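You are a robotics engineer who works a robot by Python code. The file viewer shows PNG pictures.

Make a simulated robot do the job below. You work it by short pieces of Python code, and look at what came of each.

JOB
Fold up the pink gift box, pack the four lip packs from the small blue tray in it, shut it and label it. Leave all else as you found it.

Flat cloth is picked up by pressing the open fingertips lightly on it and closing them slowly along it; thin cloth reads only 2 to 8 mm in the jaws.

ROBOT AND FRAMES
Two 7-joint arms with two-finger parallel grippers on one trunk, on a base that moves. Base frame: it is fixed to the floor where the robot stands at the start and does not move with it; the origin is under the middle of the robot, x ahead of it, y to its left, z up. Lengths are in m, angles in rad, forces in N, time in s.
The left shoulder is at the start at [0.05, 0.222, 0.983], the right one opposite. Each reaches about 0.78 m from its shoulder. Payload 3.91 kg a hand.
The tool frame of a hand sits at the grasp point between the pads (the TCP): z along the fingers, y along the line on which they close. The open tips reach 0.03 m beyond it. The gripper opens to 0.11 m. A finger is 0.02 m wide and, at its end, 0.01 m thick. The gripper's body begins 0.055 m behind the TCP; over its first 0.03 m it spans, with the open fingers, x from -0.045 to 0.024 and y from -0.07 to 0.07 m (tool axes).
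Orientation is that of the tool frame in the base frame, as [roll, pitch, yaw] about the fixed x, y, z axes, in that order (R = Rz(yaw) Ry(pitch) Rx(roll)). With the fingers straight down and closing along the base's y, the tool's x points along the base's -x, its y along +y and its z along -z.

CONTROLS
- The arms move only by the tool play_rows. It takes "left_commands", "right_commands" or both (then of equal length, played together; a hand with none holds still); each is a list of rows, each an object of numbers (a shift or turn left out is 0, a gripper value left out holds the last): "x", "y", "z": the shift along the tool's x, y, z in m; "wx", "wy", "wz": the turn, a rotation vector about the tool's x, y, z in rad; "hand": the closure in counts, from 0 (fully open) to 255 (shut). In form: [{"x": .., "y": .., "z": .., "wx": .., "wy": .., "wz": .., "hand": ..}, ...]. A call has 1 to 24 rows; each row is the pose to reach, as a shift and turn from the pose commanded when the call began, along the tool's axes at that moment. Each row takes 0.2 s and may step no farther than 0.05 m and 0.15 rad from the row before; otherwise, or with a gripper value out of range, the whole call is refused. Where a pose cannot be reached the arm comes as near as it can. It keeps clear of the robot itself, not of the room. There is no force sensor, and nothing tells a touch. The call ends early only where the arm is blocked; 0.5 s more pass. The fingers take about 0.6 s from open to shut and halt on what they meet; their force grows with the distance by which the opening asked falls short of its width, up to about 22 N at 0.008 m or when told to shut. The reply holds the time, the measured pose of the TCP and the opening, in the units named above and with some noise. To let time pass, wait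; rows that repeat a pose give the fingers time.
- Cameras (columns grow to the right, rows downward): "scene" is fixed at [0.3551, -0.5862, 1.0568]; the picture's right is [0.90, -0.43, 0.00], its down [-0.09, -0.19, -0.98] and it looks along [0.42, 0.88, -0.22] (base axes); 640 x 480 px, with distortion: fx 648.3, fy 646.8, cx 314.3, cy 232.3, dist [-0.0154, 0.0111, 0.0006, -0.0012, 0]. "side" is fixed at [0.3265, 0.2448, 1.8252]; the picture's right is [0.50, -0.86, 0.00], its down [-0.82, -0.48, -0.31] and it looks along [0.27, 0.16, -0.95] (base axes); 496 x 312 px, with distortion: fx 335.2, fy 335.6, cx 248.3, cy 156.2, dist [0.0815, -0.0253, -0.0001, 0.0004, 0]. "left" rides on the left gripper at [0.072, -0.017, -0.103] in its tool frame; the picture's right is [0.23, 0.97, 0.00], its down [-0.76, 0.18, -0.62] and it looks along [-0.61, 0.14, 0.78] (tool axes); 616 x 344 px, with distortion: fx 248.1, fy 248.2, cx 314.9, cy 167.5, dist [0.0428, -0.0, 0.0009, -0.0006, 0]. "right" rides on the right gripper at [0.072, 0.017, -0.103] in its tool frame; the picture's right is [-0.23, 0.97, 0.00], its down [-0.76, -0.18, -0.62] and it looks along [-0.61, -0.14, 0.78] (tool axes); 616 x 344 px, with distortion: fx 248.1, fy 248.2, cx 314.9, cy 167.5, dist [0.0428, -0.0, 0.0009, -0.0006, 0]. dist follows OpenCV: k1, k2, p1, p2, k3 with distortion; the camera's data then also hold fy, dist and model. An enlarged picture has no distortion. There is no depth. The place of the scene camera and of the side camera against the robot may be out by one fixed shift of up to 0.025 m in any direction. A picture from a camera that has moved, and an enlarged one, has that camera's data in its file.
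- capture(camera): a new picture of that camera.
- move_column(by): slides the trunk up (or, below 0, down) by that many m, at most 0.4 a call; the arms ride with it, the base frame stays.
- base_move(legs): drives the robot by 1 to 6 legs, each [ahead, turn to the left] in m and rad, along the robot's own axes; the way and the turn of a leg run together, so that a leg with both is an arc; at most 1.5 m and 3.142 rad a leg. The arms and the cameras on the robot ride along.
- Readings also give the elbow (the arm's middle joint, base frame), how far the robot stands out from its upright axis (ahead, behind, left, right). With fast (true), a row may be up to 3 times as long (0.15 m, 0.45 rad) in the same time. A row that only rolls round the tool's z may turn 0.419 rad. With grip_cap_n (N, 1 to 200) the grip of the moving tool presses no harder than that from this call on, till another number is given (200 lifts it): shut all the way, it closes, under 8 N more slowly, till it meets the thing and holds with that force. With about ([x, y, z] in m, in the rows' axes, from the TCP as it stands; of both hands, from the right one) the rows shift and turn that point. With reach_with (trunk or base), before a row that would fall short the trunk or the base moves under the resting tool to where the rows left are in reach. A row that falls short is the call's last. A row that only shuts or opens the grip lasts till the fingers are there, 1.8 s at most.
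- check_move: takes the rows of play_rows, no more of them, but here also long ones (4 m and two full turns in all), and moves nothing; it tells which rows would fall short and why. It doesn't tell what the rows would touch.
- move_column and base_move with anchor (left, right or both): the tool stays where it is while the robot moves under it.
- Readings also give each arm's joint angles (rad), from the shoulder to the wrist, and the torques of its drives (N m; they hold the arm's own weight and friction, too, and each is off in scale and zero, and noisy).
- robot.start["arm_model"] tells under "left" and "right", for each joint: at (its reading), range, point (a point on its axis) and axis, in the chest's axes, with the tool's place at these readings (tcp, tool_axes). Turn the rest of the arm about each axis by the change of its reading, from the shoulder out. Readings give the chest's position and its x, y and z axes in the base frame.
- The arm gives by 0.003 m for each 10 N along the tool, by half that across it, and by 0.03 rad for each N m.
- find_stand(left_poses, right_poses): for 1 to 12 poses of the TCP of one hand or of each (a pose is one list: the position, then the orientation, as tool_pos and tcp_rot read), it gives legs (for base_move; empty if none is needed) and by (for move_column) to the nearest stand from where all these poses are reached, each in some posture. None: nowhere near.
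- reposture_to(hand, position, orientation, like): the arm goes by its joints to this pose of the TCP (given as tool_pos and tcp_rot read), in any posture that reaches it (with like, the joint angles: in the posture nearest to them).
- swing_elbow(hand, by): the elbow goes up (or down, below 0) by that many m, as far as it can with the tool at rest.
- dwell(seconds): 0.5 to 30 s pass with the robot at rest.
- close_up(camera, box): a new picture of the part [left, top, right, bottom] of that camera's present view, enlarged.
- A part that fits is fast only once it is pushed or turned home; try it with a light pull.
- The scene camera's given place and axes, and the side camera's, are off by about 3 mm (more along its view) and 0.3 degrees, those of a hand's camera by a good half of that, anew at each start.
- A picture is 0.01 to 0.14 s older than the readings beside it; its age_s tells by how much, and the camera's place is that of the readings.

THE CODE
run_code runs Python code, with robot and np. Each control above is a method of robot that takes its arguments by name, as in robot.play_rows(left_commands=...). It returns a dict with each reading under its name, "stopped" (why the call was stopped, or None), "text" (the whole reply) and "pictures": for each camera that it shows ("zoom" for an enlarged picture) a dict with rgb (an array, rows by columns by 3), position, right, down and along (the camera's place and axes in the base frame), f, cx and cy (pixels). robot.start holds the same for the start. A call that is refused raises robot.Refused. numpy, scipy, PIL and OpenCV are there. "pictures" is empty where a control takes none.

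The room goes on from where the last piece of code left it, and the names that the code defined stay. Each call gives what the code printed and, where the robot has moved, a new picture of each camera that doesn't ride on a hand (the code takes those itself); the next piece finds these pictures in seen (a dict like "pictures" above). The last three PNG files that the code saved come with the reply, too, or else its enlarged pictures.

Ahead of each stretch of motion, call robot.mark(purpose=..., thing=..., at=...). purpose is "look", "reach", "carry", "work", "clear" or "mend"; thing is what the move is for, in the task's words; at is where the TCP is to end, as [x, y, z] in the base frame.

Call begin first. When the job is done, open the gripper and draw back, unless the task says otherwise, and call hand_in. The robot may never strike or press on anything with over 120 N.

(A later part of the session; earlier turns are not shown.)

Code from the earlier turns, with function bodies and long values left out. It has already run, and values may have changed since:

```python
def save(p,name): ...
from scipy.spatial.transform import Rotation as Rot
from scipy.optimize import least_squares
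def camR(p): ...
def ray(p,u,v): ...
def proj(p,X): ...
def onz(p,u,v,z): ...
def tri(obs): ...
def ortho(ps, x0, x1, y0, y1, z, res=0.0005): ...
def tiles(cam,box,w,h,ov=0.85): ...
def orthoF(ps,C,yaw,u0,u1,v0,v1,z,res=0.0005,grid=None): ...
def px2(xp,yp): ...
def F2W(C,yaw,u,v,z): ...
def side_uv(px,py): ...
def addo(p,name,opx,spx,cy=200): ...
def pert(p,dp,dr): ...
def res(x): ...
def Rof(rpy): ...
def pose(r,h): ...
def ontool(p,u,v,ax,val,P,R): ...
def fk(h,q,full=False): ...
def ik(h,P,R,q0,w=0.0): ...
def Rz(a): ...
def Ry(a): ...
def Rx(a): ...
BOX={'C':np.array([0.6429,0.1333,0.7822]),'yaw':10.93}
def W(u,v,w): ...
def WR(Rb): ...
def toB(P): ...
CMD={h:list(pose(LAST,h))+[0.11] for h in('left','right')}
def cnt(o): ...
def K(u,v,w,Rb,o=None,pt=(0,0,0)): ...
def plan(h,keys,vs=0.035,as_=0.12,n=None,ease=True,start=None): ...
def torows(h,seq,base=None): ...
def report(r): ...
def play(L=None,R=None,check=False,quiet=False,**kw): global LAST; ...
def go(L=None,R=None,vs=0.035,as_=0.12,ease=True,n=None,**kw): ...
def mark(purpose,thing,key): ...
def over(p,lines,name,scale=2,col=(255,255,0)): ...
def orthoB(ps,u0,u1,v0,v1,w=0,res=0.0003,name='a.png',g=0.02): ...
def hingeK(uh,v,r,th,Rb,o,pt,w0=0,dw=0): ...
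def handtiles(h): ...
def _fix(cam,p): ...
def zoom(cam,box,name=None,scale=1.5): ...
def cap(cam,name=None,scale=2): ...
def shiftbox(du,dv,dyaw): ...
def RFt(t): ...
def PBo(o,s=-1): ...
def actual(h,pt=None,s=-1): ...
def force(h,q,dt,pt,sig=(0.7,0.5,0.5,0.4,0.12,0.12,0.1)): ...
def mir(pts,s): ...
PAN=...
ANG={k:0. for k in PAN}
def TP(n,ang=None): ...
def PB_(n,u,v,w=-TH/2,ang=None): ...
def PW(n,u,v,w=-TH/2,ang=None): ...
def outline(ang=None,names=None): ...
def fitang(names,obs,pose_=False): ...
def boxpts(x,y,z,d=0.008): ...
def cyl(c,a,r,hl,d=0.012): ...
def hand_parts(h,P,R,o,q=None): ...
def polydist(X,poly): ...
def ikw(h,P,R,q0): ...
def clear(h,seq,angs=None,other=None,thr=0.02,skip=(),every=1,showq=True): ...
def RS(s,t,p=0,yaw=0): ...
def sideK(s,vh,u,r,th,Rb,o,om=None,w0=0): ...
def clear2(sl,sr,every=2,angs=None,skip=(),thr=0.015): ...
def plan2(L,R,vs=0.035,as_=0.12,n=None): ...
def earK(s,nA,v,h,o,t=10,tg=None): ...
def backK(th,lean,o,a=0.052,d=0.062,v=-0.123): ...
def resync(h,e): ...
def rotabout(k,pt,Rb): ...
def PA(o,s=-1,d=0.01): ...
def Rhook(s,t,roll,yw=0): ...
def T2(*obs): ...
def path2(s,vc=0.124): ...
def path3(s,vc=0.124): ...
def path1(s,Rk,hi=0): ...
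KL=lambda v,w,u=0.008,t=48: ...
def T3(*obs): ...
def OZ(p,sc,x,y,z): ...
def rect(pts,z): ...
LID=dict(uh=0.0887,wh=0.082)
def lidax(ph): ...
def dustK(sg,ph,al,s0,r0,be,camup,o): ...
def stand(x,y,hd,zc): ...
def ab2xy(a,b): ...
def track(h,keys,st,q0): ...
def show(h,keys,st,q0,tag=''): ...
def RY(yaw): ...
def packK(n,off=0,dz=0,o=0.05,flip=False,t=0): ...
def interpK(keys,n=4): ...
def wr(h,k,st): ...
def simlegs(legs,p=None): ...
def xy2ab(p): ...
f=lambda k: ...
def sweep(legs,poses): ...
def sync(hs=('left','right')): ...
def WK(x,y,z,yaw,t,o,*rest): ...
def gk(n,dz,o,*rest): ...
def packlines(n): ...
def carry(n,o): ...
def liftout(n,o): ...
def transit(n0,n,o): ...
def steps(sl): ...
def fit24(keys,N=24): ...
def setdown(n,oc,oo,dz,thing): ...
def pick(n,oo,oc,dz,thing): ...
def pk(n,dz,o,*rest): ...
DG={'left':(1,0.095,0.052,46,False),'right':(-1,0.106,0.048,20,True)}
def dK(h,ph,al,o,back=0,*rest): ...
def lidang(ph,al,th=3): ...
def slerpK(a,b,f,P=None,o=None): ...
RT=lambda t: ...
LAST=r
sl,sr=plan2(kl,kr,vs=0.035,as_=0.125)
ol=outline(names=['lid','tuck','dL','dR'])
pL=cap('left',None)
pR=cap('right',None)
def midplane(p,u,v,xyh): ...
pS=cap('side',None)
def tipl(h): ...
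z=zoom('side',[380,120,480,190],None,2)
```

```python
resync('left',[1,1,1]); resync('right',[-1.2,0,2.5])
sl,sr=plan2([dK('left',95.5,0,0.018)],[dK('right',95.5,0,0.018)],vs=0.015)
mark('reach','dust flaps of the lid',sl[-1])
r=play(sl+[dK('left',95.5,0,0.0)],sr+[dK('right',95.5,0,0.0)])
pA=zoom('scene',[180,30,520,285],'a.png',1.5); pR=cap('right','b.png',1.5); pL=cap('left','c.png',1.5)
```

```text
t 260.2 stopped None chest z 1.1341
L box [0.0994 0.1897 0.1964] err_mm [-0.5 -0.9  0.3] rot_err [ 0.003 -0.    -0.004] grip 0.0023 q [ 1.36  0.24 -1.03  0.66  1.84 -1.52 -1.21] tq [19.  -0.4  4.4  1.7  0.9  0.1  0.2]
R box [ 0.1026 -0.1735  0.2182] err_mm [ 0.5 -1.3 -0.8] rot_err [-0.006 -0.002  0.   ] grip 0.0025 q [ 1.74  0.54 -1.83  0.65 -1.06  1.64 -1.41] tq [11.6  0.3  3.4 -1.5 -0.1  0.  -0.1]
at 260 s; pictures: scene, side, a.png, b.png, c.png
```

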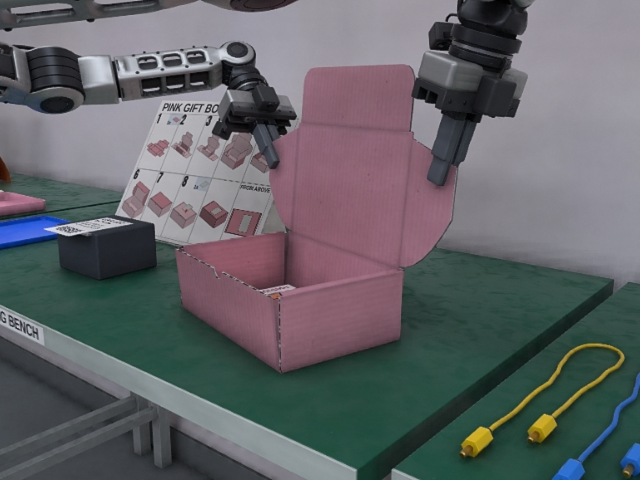

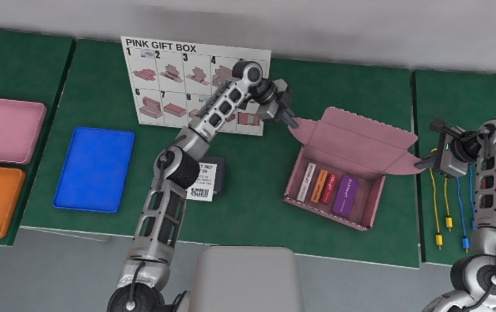

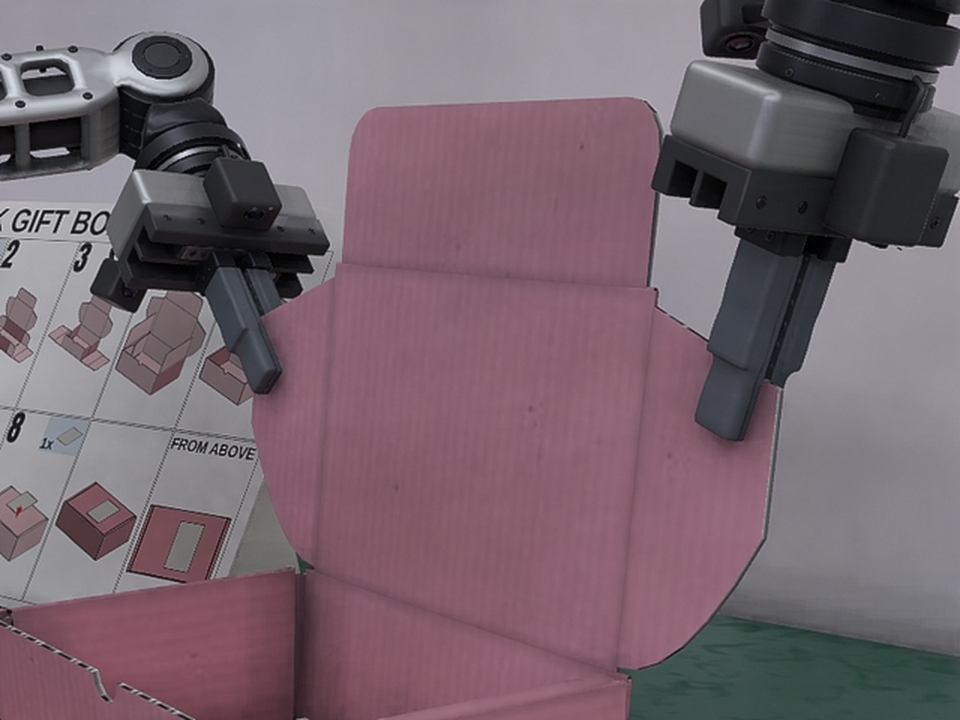

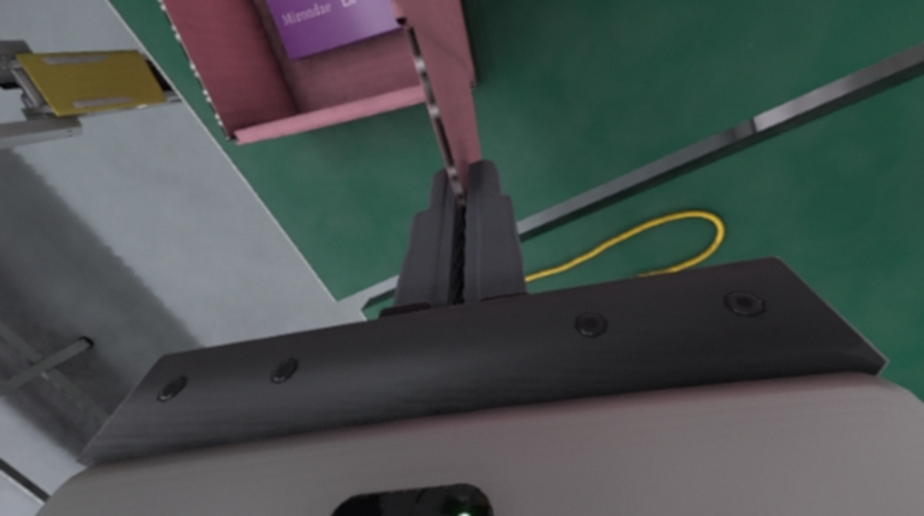

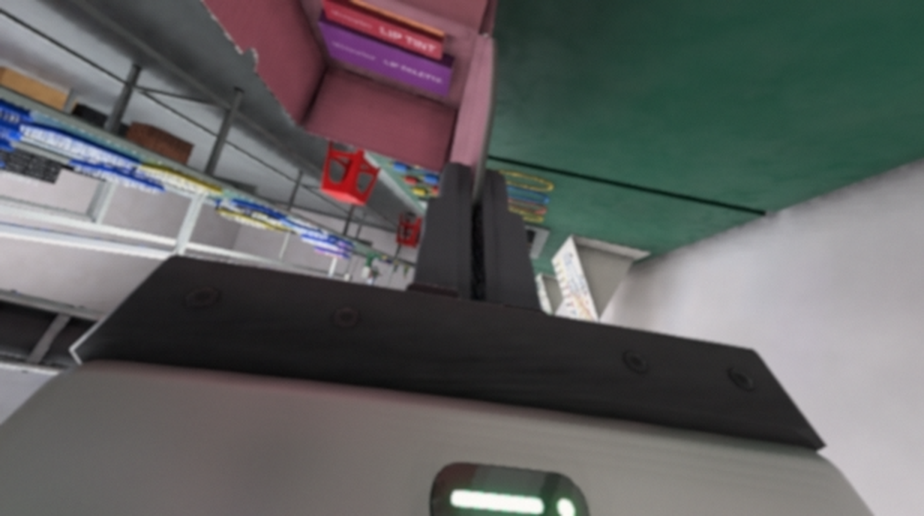

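```python
def ease(n,a=0.3): t=np.arange(1,n+1)/n; return t-a*np.sin(2*np.pi*t)/(2*np.pi)
al=97*ease(17); ph=np.interp(al,[0,12,25,38,51,64,80,97],[95.5,96.5,98.5,100.5,102,102.5,102.5,100])
fl=[dK('left',p,a,0.0) for p,a in zip(ph,al)]; fr=[dK('right',p,a,0.0) for p,a in zip(ph,al)]
print(steps(fl))
mark('work','dust flaps of the lid',fl[-1])
r=play(fl,fr)
ANG.update(lidang(100,97))
pA=zoom('scene',[160,60,480,380],None,1.5); ol=outline(names=['base','F','B','lid','tuck','dL','dR','oL','oR']); over(pA,ol,'a.png',2)
pT=zoom('side',[270,95,440,240],None,2); over(pT,ol,'b.png',2.5); pL=cap('left','c.png',1.5)
```

```text
(np.float64(0.009), 0.13)
t 264.2 stopped None chest z 1.1358
L box [0.0369 0.1085 0.2087] err_mm [-0.1  0.5  1.1] rot_err [ 0.001 -0.003 -0.006] grip 0.0024 q [ 1.48  0.17 -1.44  1.56  0.85 -1.61  1.4 ] tq [14.9  0.   5.9  0.4 -0.5  0.1  0.1]
R box [ 0.0591 -0.1113  0.2261] err_mm [ 0.2 -1.  -1. ] rot_err [ 0.003 -0.     0.003] grip 0.0025 q [ 2.03  0.6  -2.13  1.36 -1.23  1.33  0.79] tq [ 9.   0.2  4.  -3.9 -0.5  0.   0. ]
at 264 s; pictures: scene, side, a.png, b.png, c.png
```

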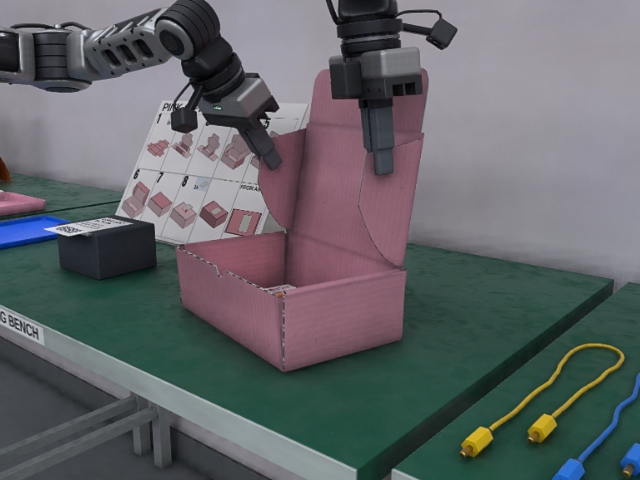

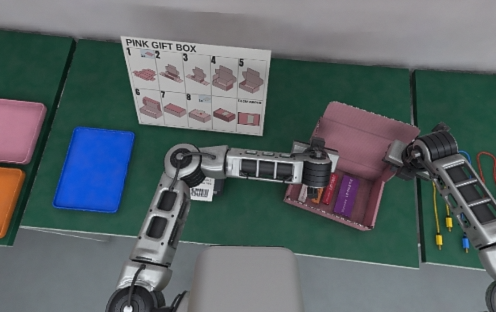

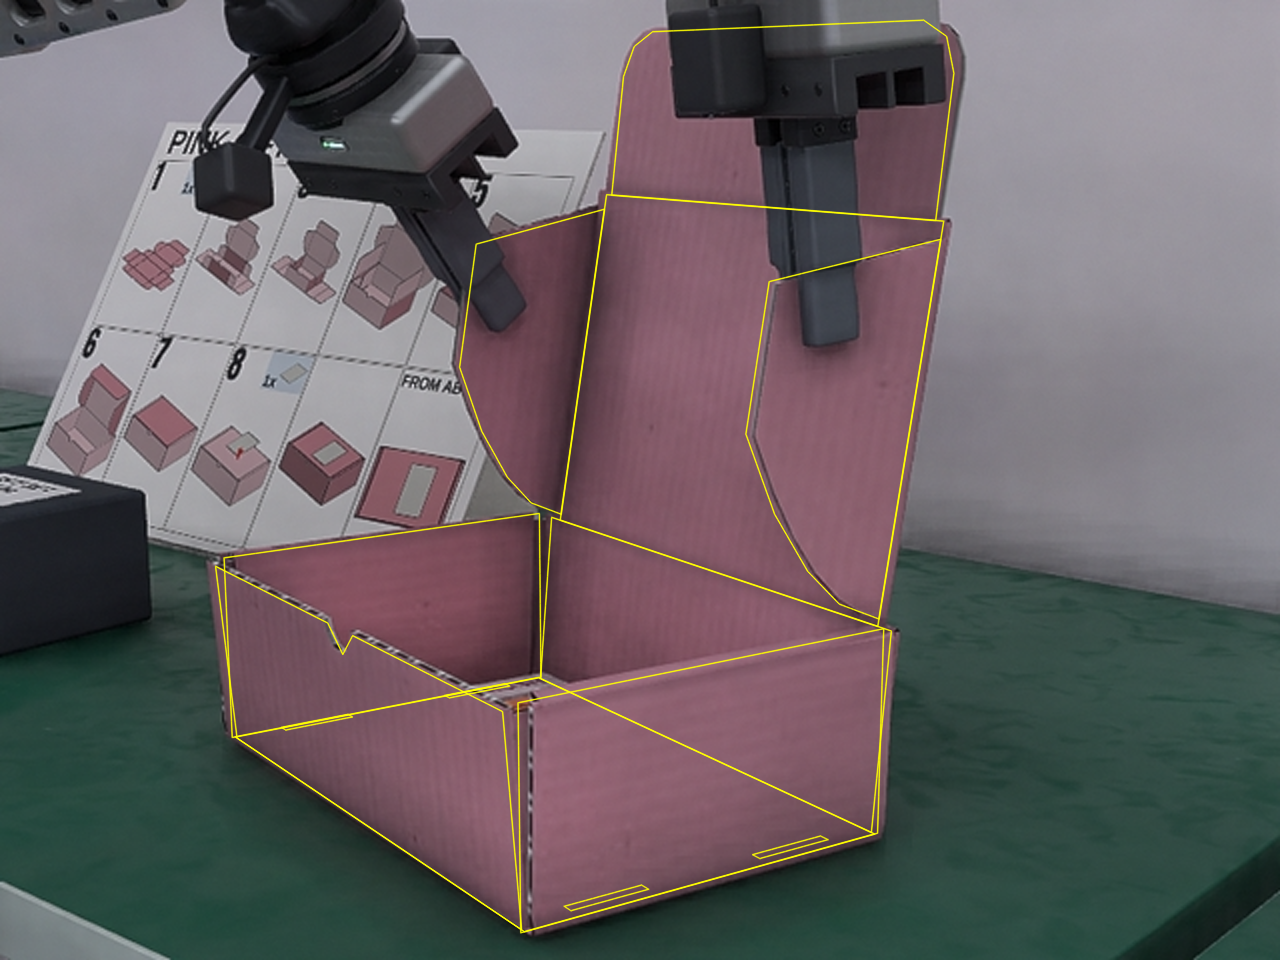

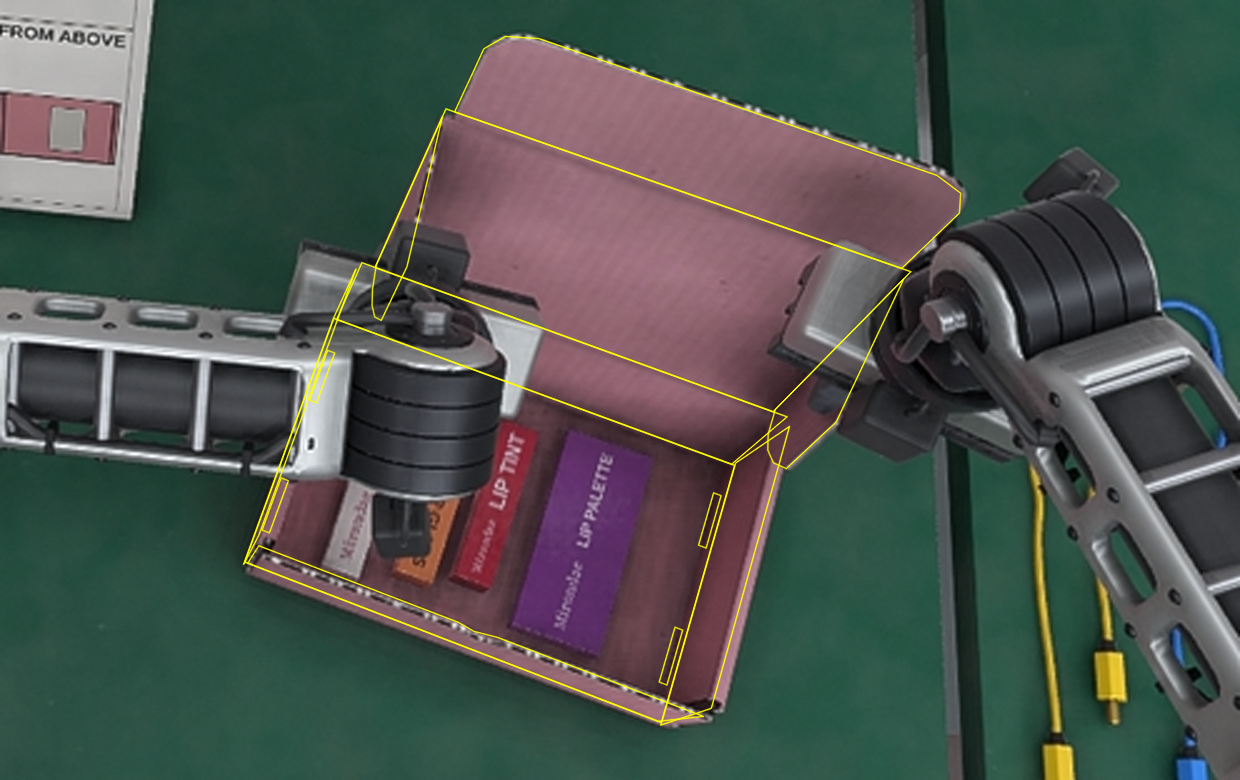

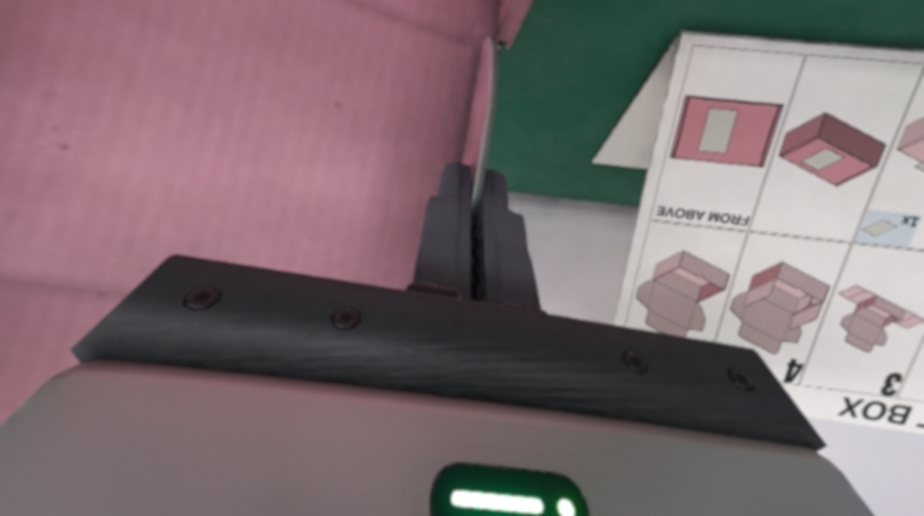

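```python
z1=zoom('scene',[160,220,300,325],'a.png',2); z2=zoom('scene',[260,255,420,375],'b.png',2); z3=zoom('side',[275,165,405,240],'c.png',2.5)
```

```text
at 264 s; pictures: a.png, b.png, c.png
```

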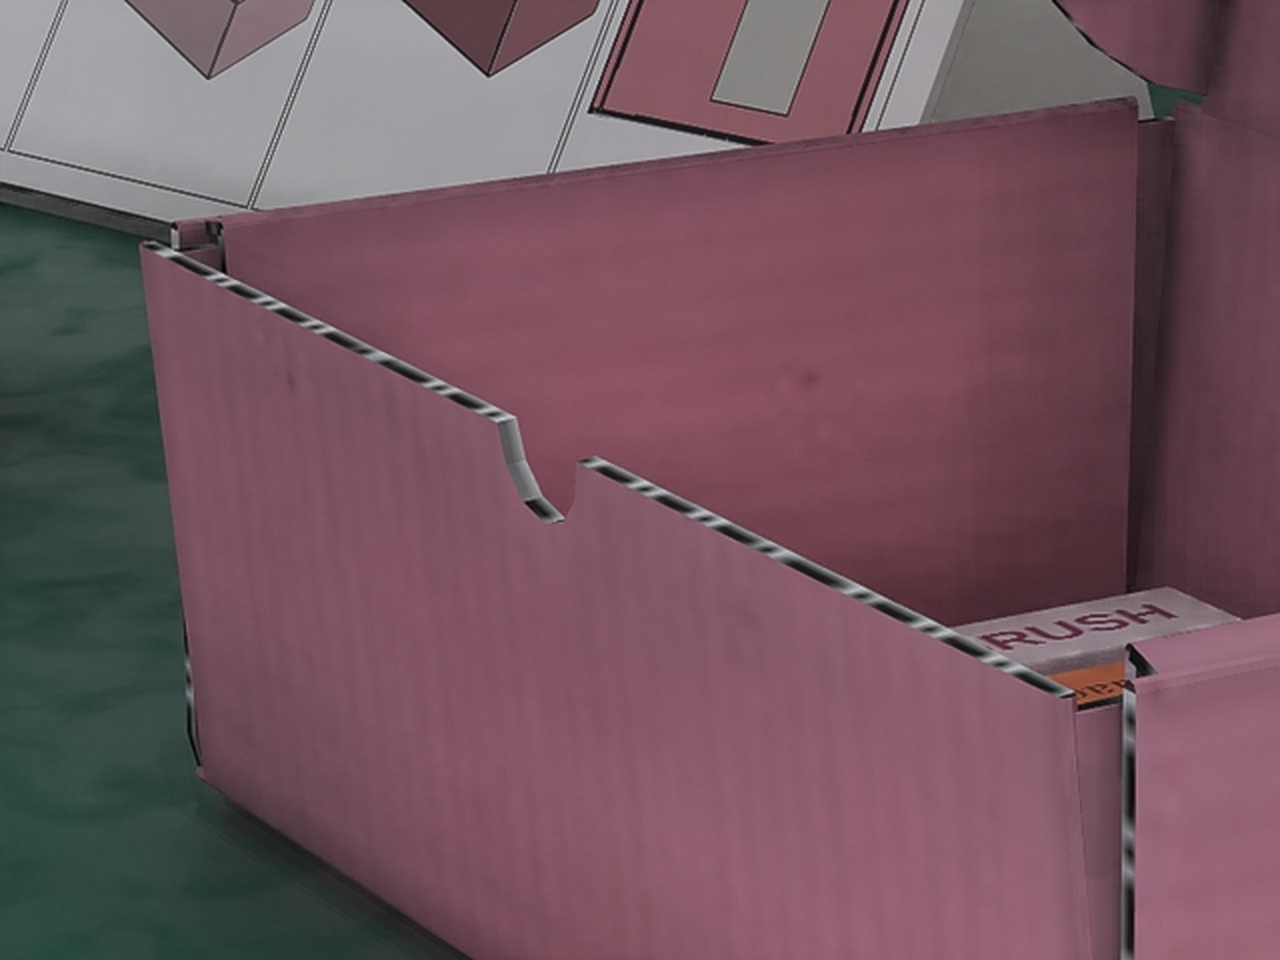

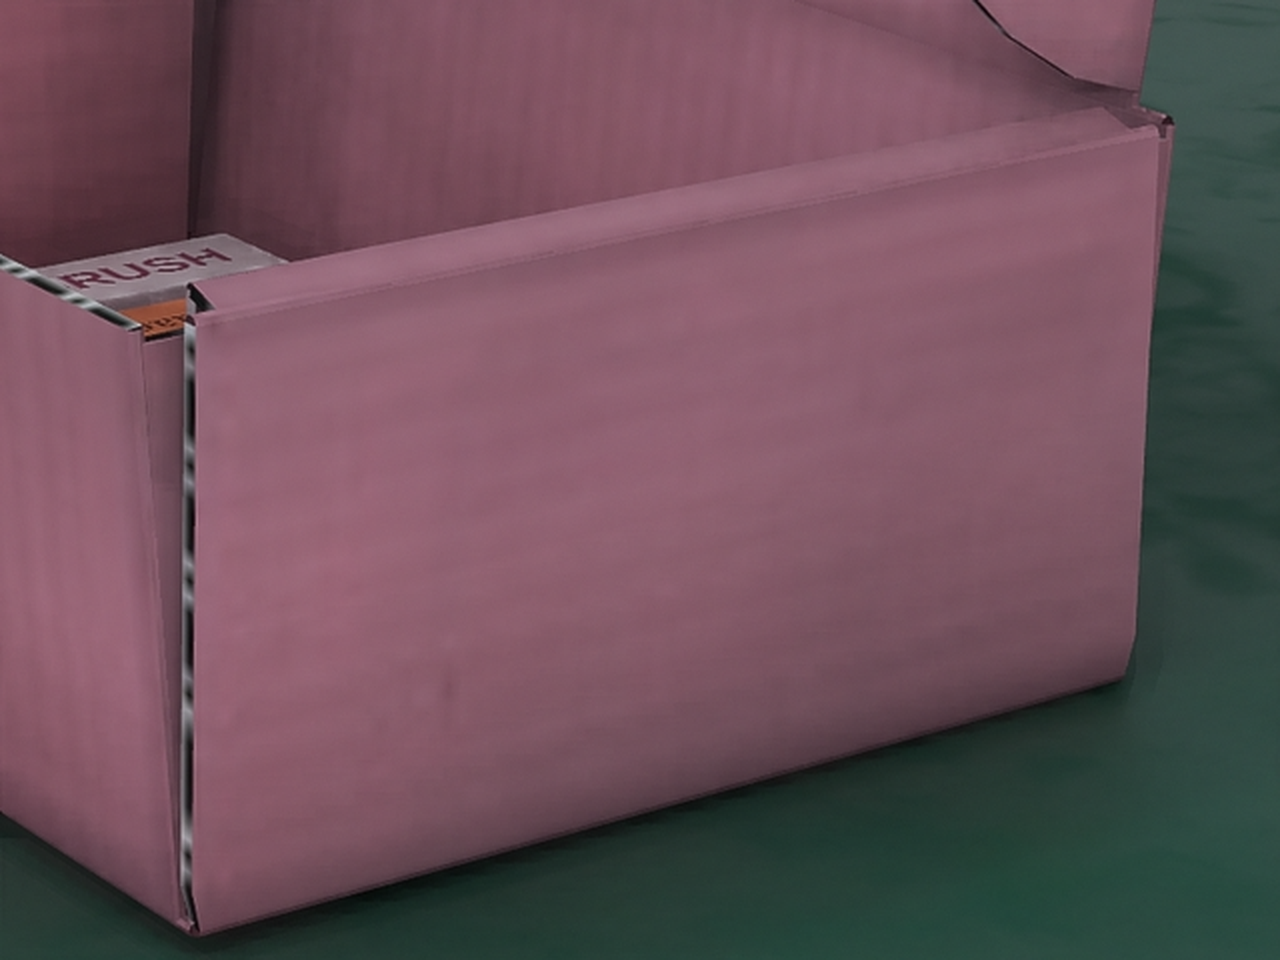

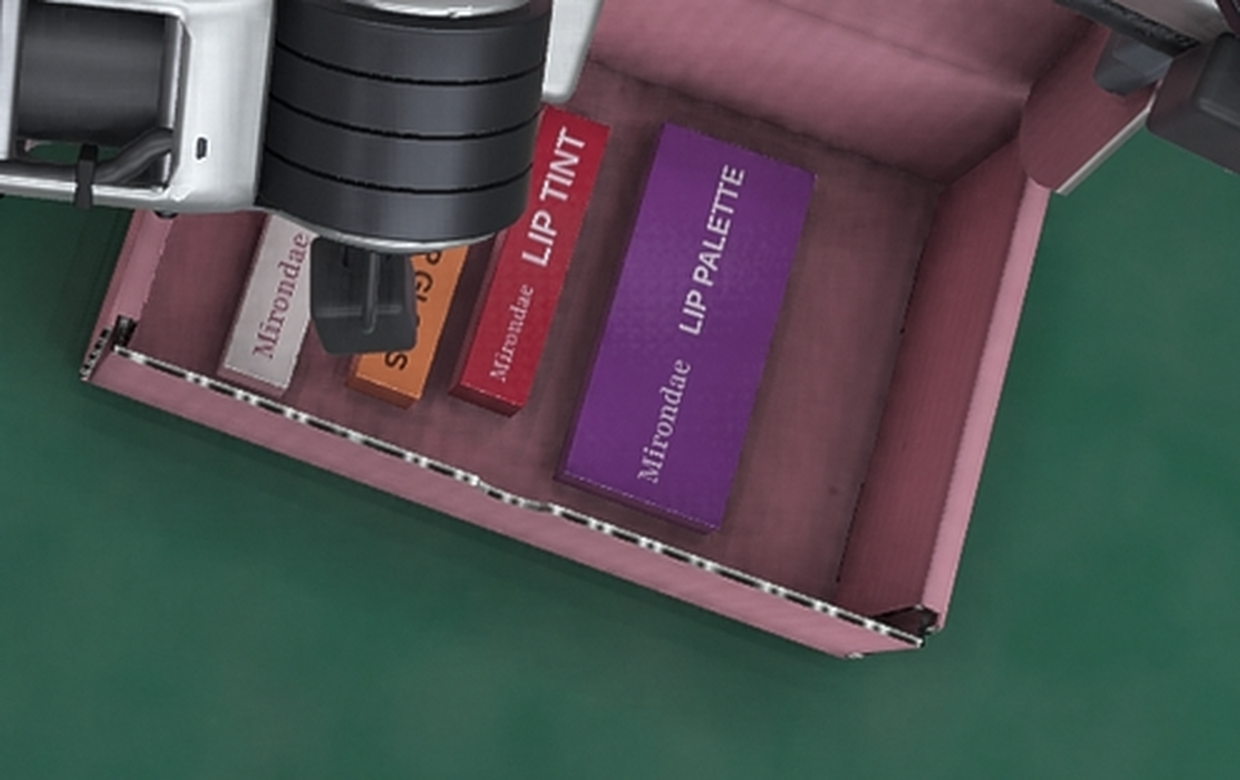

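```python
def fit6(obs,names=()):
    def f(x,ret=False):
        a=dict(ANG); a.update(zip(names,x[6:])); T=np.eye(4); T[:3,:3]=Rot.from_rotvec(np.radians(x[3:6])).as_matrix(); T[:3,3]=x[:3]/1000; a['tilt']=T
        if ret: return a
        return np.concatenate([(proj(p,PW(n,u,v,ang=a))[0]-((np.array([px,py])+0.5)/sc-0.5))*np.linalg.norm(np.array(p['position'])-BOX['C'])/p['f']*1000 for p,sc,px,py,n,u,v in obs])
    s=least_squares(f,np.r_[np.zeros(6),[ANG[n] for n in names]],x_scale=1); print('du dv dw mm',s.x[:3].round(1),'rot uvw deg',s.x[3:6].round(2),dict(zip(names,s.x[6:].round(1))),'res mm',s.fun.round(1)); return s.x,f(s.x,True)
obs=[(z1,2,150,244,'F',-0.1635,0.125),(z1,2,1068,697,'F',-0.1635,-0.125),(z1,2,177,232,'oL',-0.083,0.2115),(z1,2,1130,692,'oR',-0.083,-0.2115),(z1,2,203,768,'base',-0.0815,0.127),
 (z2,2,192,926,'base',-0.0815,-0.127),(z2,2,1120,672,'oR',0.083,-0.127),(z2,2,1153,133,'oR',0.083,-0.2115),(z2,2,1166,120,'B',0.164,-0.125),
 (z3,2.5,88,375,'base',-0.0815,0.127),(z3,2.5,853,655,'base',-0.0815,-0.127),(z3,2.5,116,349,'F',-0.1635,0.125),(z3,2.5,921,642,'F',-0.1635,-0.125),(z3,2.5,938,627,'oR',-0.083,-0.2115),
 (pA,2,603,194,'lid',0.324,0.117),(pA,2,948,220,'lid',0.324,-0.117)]
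x,a=fit6(obs,('F','B','lid'))
print([PB_('lid',0.164,v,ang=a).round(4) for v in(0.117,-0.117)])
```

```text
du dv dw mm [-2.2 -3.2  1.1] rot uvw deg [0.41 0.72 1.11] {'F': np.float64(84.9), 'B': np.float64(84.7), 'lid': np.float64(-3.7)} res mm [-0.1  1.   0.1  1.1  0.5 -1.  -1.1 -2.1  0.6  1.1 -0.1  0.3  0.3 -0.5 -1.  -1.7  0.2  1.3  0.7  0.6 -2.6 -0.6  1.  -0.1  1.3  0.3  0.5 -0.5 -0.4
 -0.6  0.3  1.2]
[array([0.0856, 0.115 , 0.0816]), array([ 0.0901, -0.119 ,  0.0799])]
at 264 s; pictures: none, as the robot has not moved
```

```python
shiftbox(-0.0009,-0.0037,1.1); ANG.update(F=84.9)
k0={h:tuple(CMD[h]) for h in CMD}
def lowK(h,ph,dal=0,dz=0,k=None,ph0=99.0):
    P,R,o=k or k0[h]; sg=DG[h][0]
    if dal:   # turn about the flap's own crease first
        S,D=lidax(ph0); ax=np.cross([0,sg,0],D); P,R,o=rotabout((P,R,o),(LID['uh'],sg*0.117,LID['wh']),Rot.from_rotvec(ax*np.radians(dal)).as_matrix())
    P,R,o=rotabout((P,R,o),(LID['uh'],0,LID['wh']),Ry(ph-ph0)); return (P+[0,0,dz],R,o)
e=ease(11,0.5); ph=99-44*e; dal=np.interp(ph,[55,68],[-4,0]); dz=-0.001*np.minimum(1,e*4)
fl=[lowK('left',*a) for a in zip(ph,dal,dz)]; fr=[lowK('right',*a) for a in zip(ph,dal,dz)]
for h,s in(('left',fl),('right',fr)): print(toB(s[-1][0]).round(4),toB(dK(h,55,93,0)[0]).round(4),Rot.from_matrix(s[-1][1].T@dK(h,55,93,0)[1]).magnitude())
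c=play(fl,fr,check=True)
if 'every row' in c['text']:
    mark('work','lid of the pink gift box',fl[-1]); r=play(fl,fr)
    ANG.update(lidang(55,93))
    pA=zoom('scene',[130,100,480,380],None,1.5); ol=outline(names=['base','F','B','lid','tuck','dL','dR','oL','oR']); over(pA,ol,'a.png',2)
    pL=cap('left','b.png',2); pR=cap('right','c.png',2)
```

```text
[-0.0345  0.1157  0.137 ] [-0.0378  0.1131  0.1335] 0.02594600433823939
[-0.0356 -0.1115  0.1631] [-0.036  -0.1141  0.1629] 0.025946004338239185
check 11 rows: every row is in reach
t 266.8 stopped None chest z 1.1366
L box [-0.031   0.1152  0.1502] err_mm [ 3.5 -0.5 13.2] rot_err [-0.008 -0.038 -0.004] grip 0.0025 q [ 1.33  0.16 -1.99  1.92 -0.16 -1.81  1.98] tq [-3.4  0.  -1.5  2.3  5.7  1.2  0.4]
R box [-0.0295 -0.1112  0.1779] err_mm [ 6.1  0.3 14.8] rot_err [ 0.003 -0.051 -0.017] grip 0.0027 q [ 1.83  1.09 -2.13  2.34 -2.7   1.16  1.73] tq [-5.8  1.  -7.   3.2  3.4 -0.3 -0.5]
at 267 s; pictures: scene, side, a.png, b.png, c.png
```

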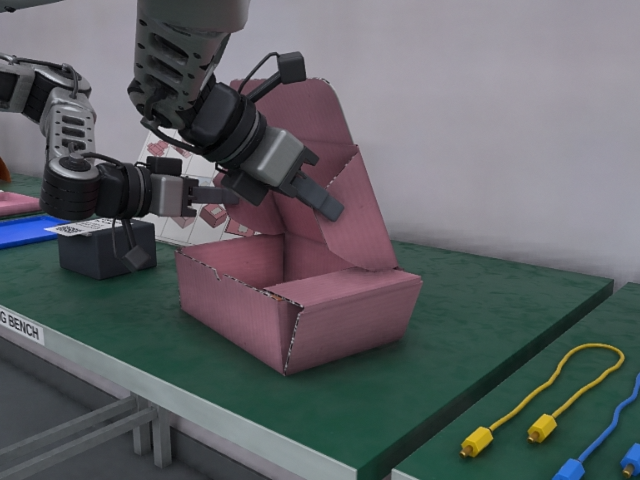

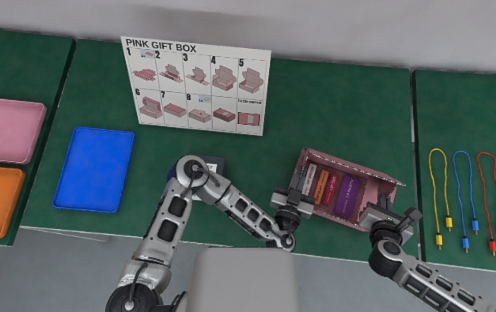

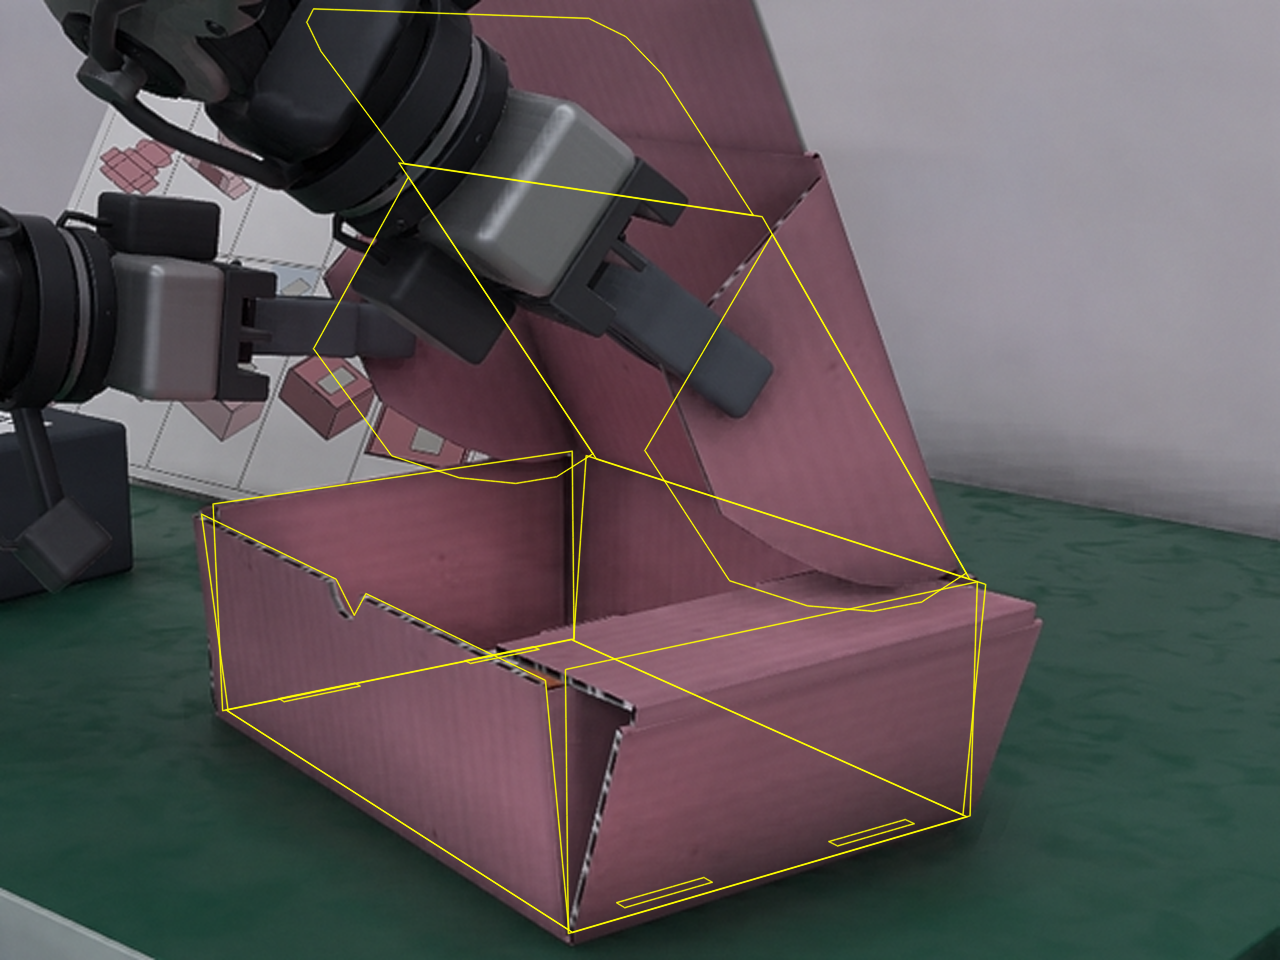

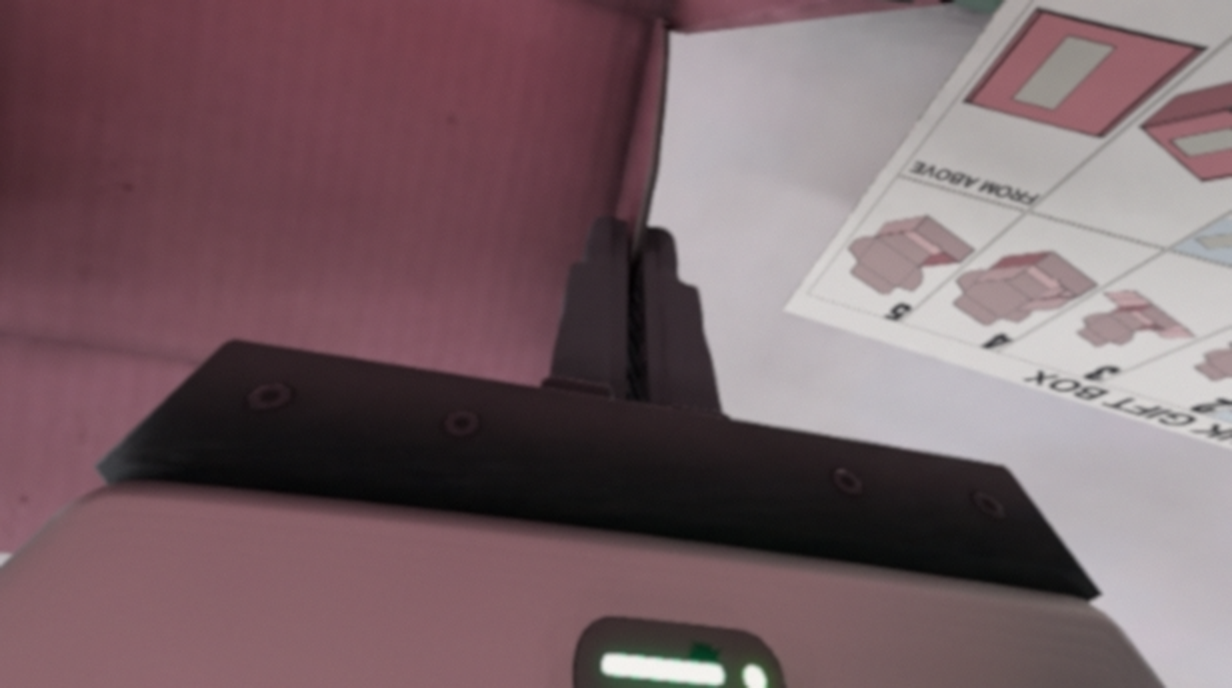

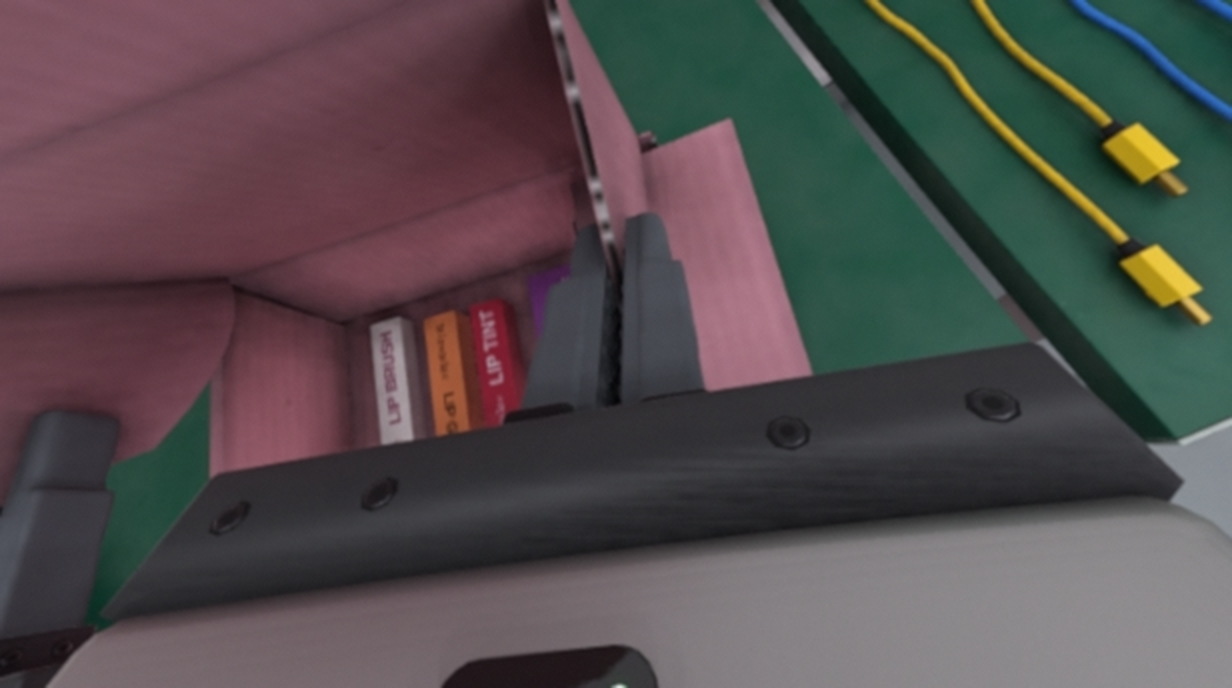

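```python
z1=zoom('scene',[250,215,330,275],'a.png',2); z2=zoom('scene',[335,240,435,315],'b.png',2); z3=zoom('left',[280,0,390,62],'c.png',2)
```

```text
at 267 s; pictures: a.png, b.png, c.png
```

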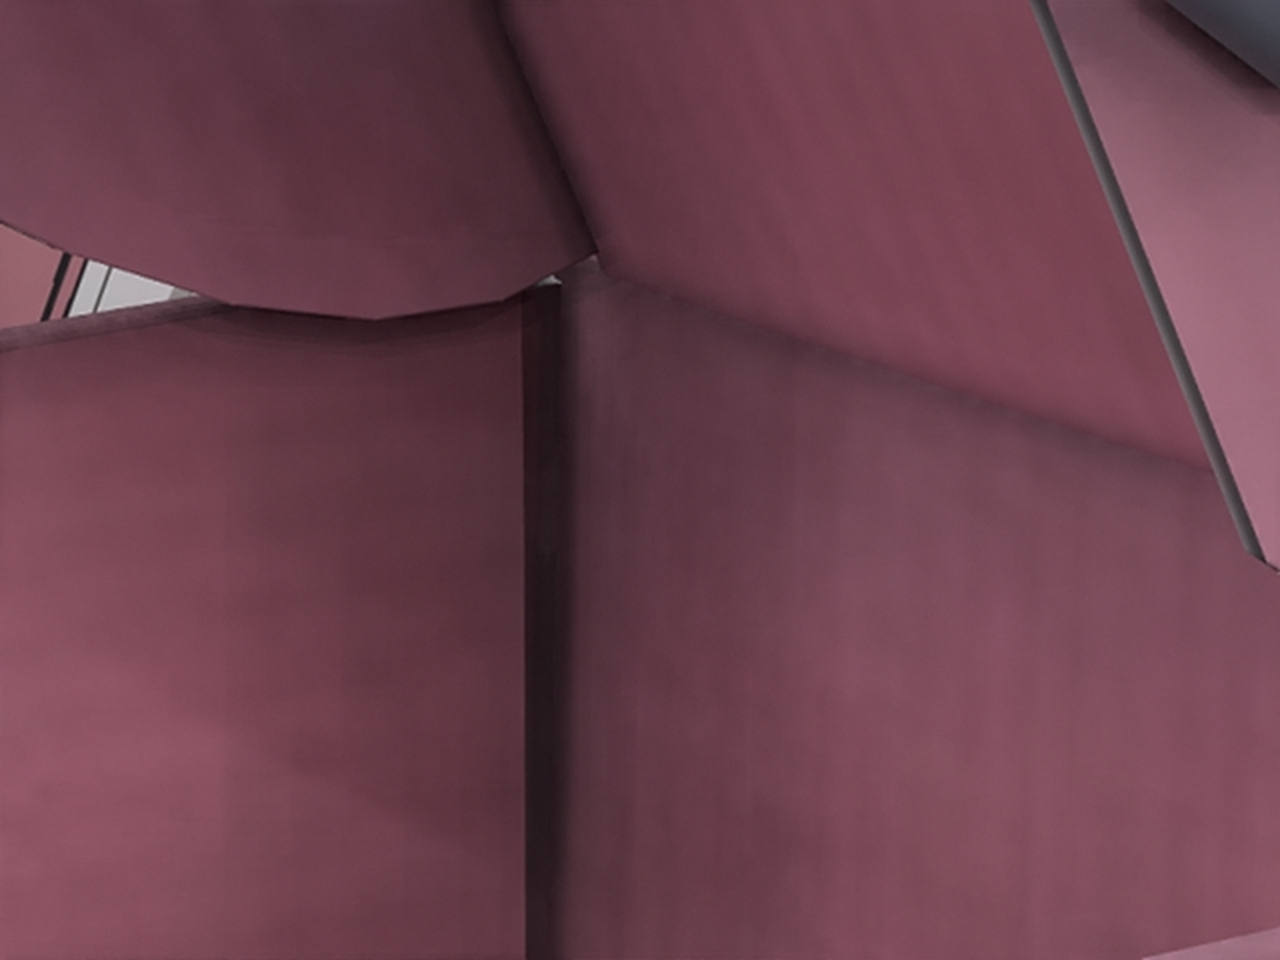

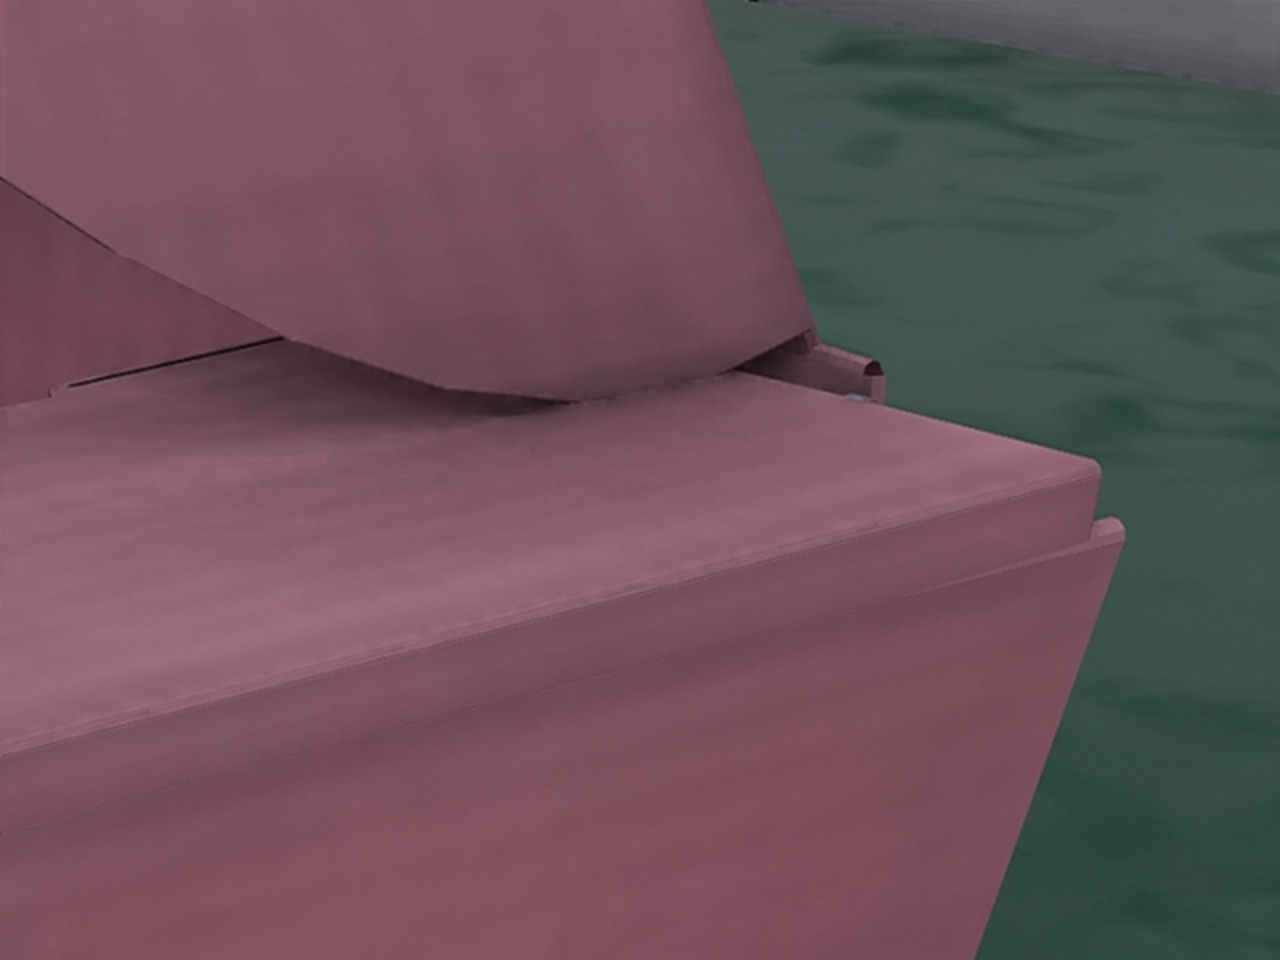

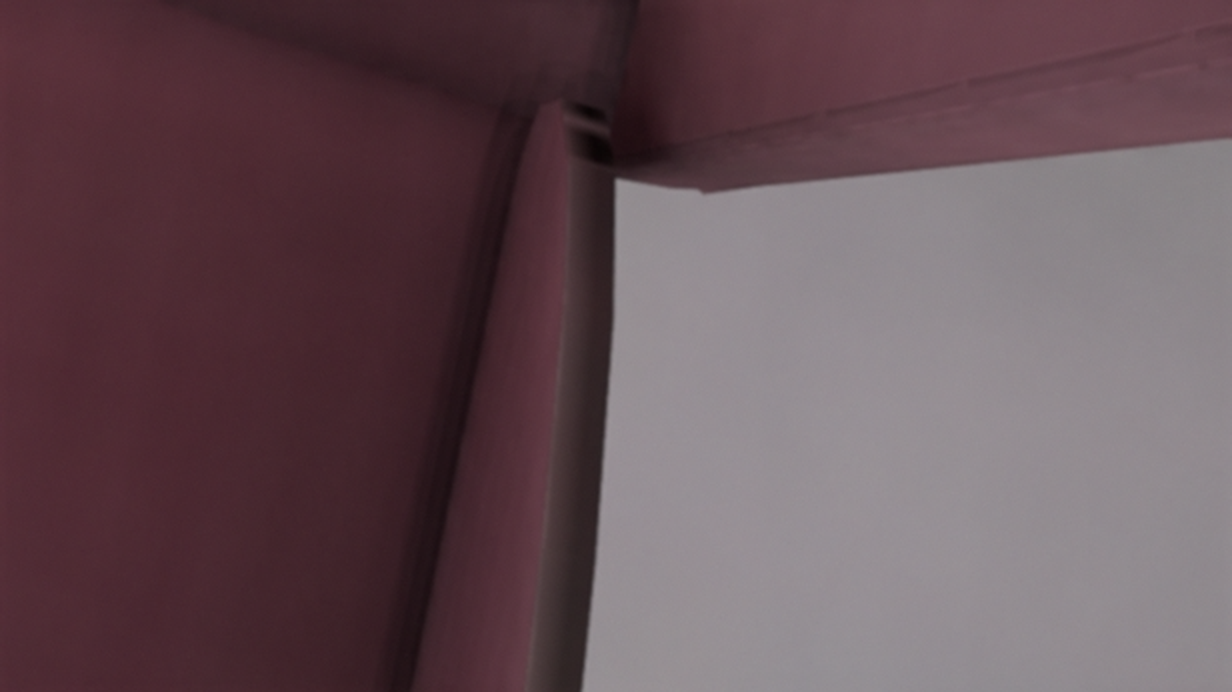

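```python
z4=zoom('right',[75,120,185,200],'a.png',2); z5=zoom('right',[265,40,385,130],'b.png',2); z6=zoom('side',[270,135,420,240],'c.png',2.5)
```

```text
at 267 s; pictures: a.png, b.png, c.png
```

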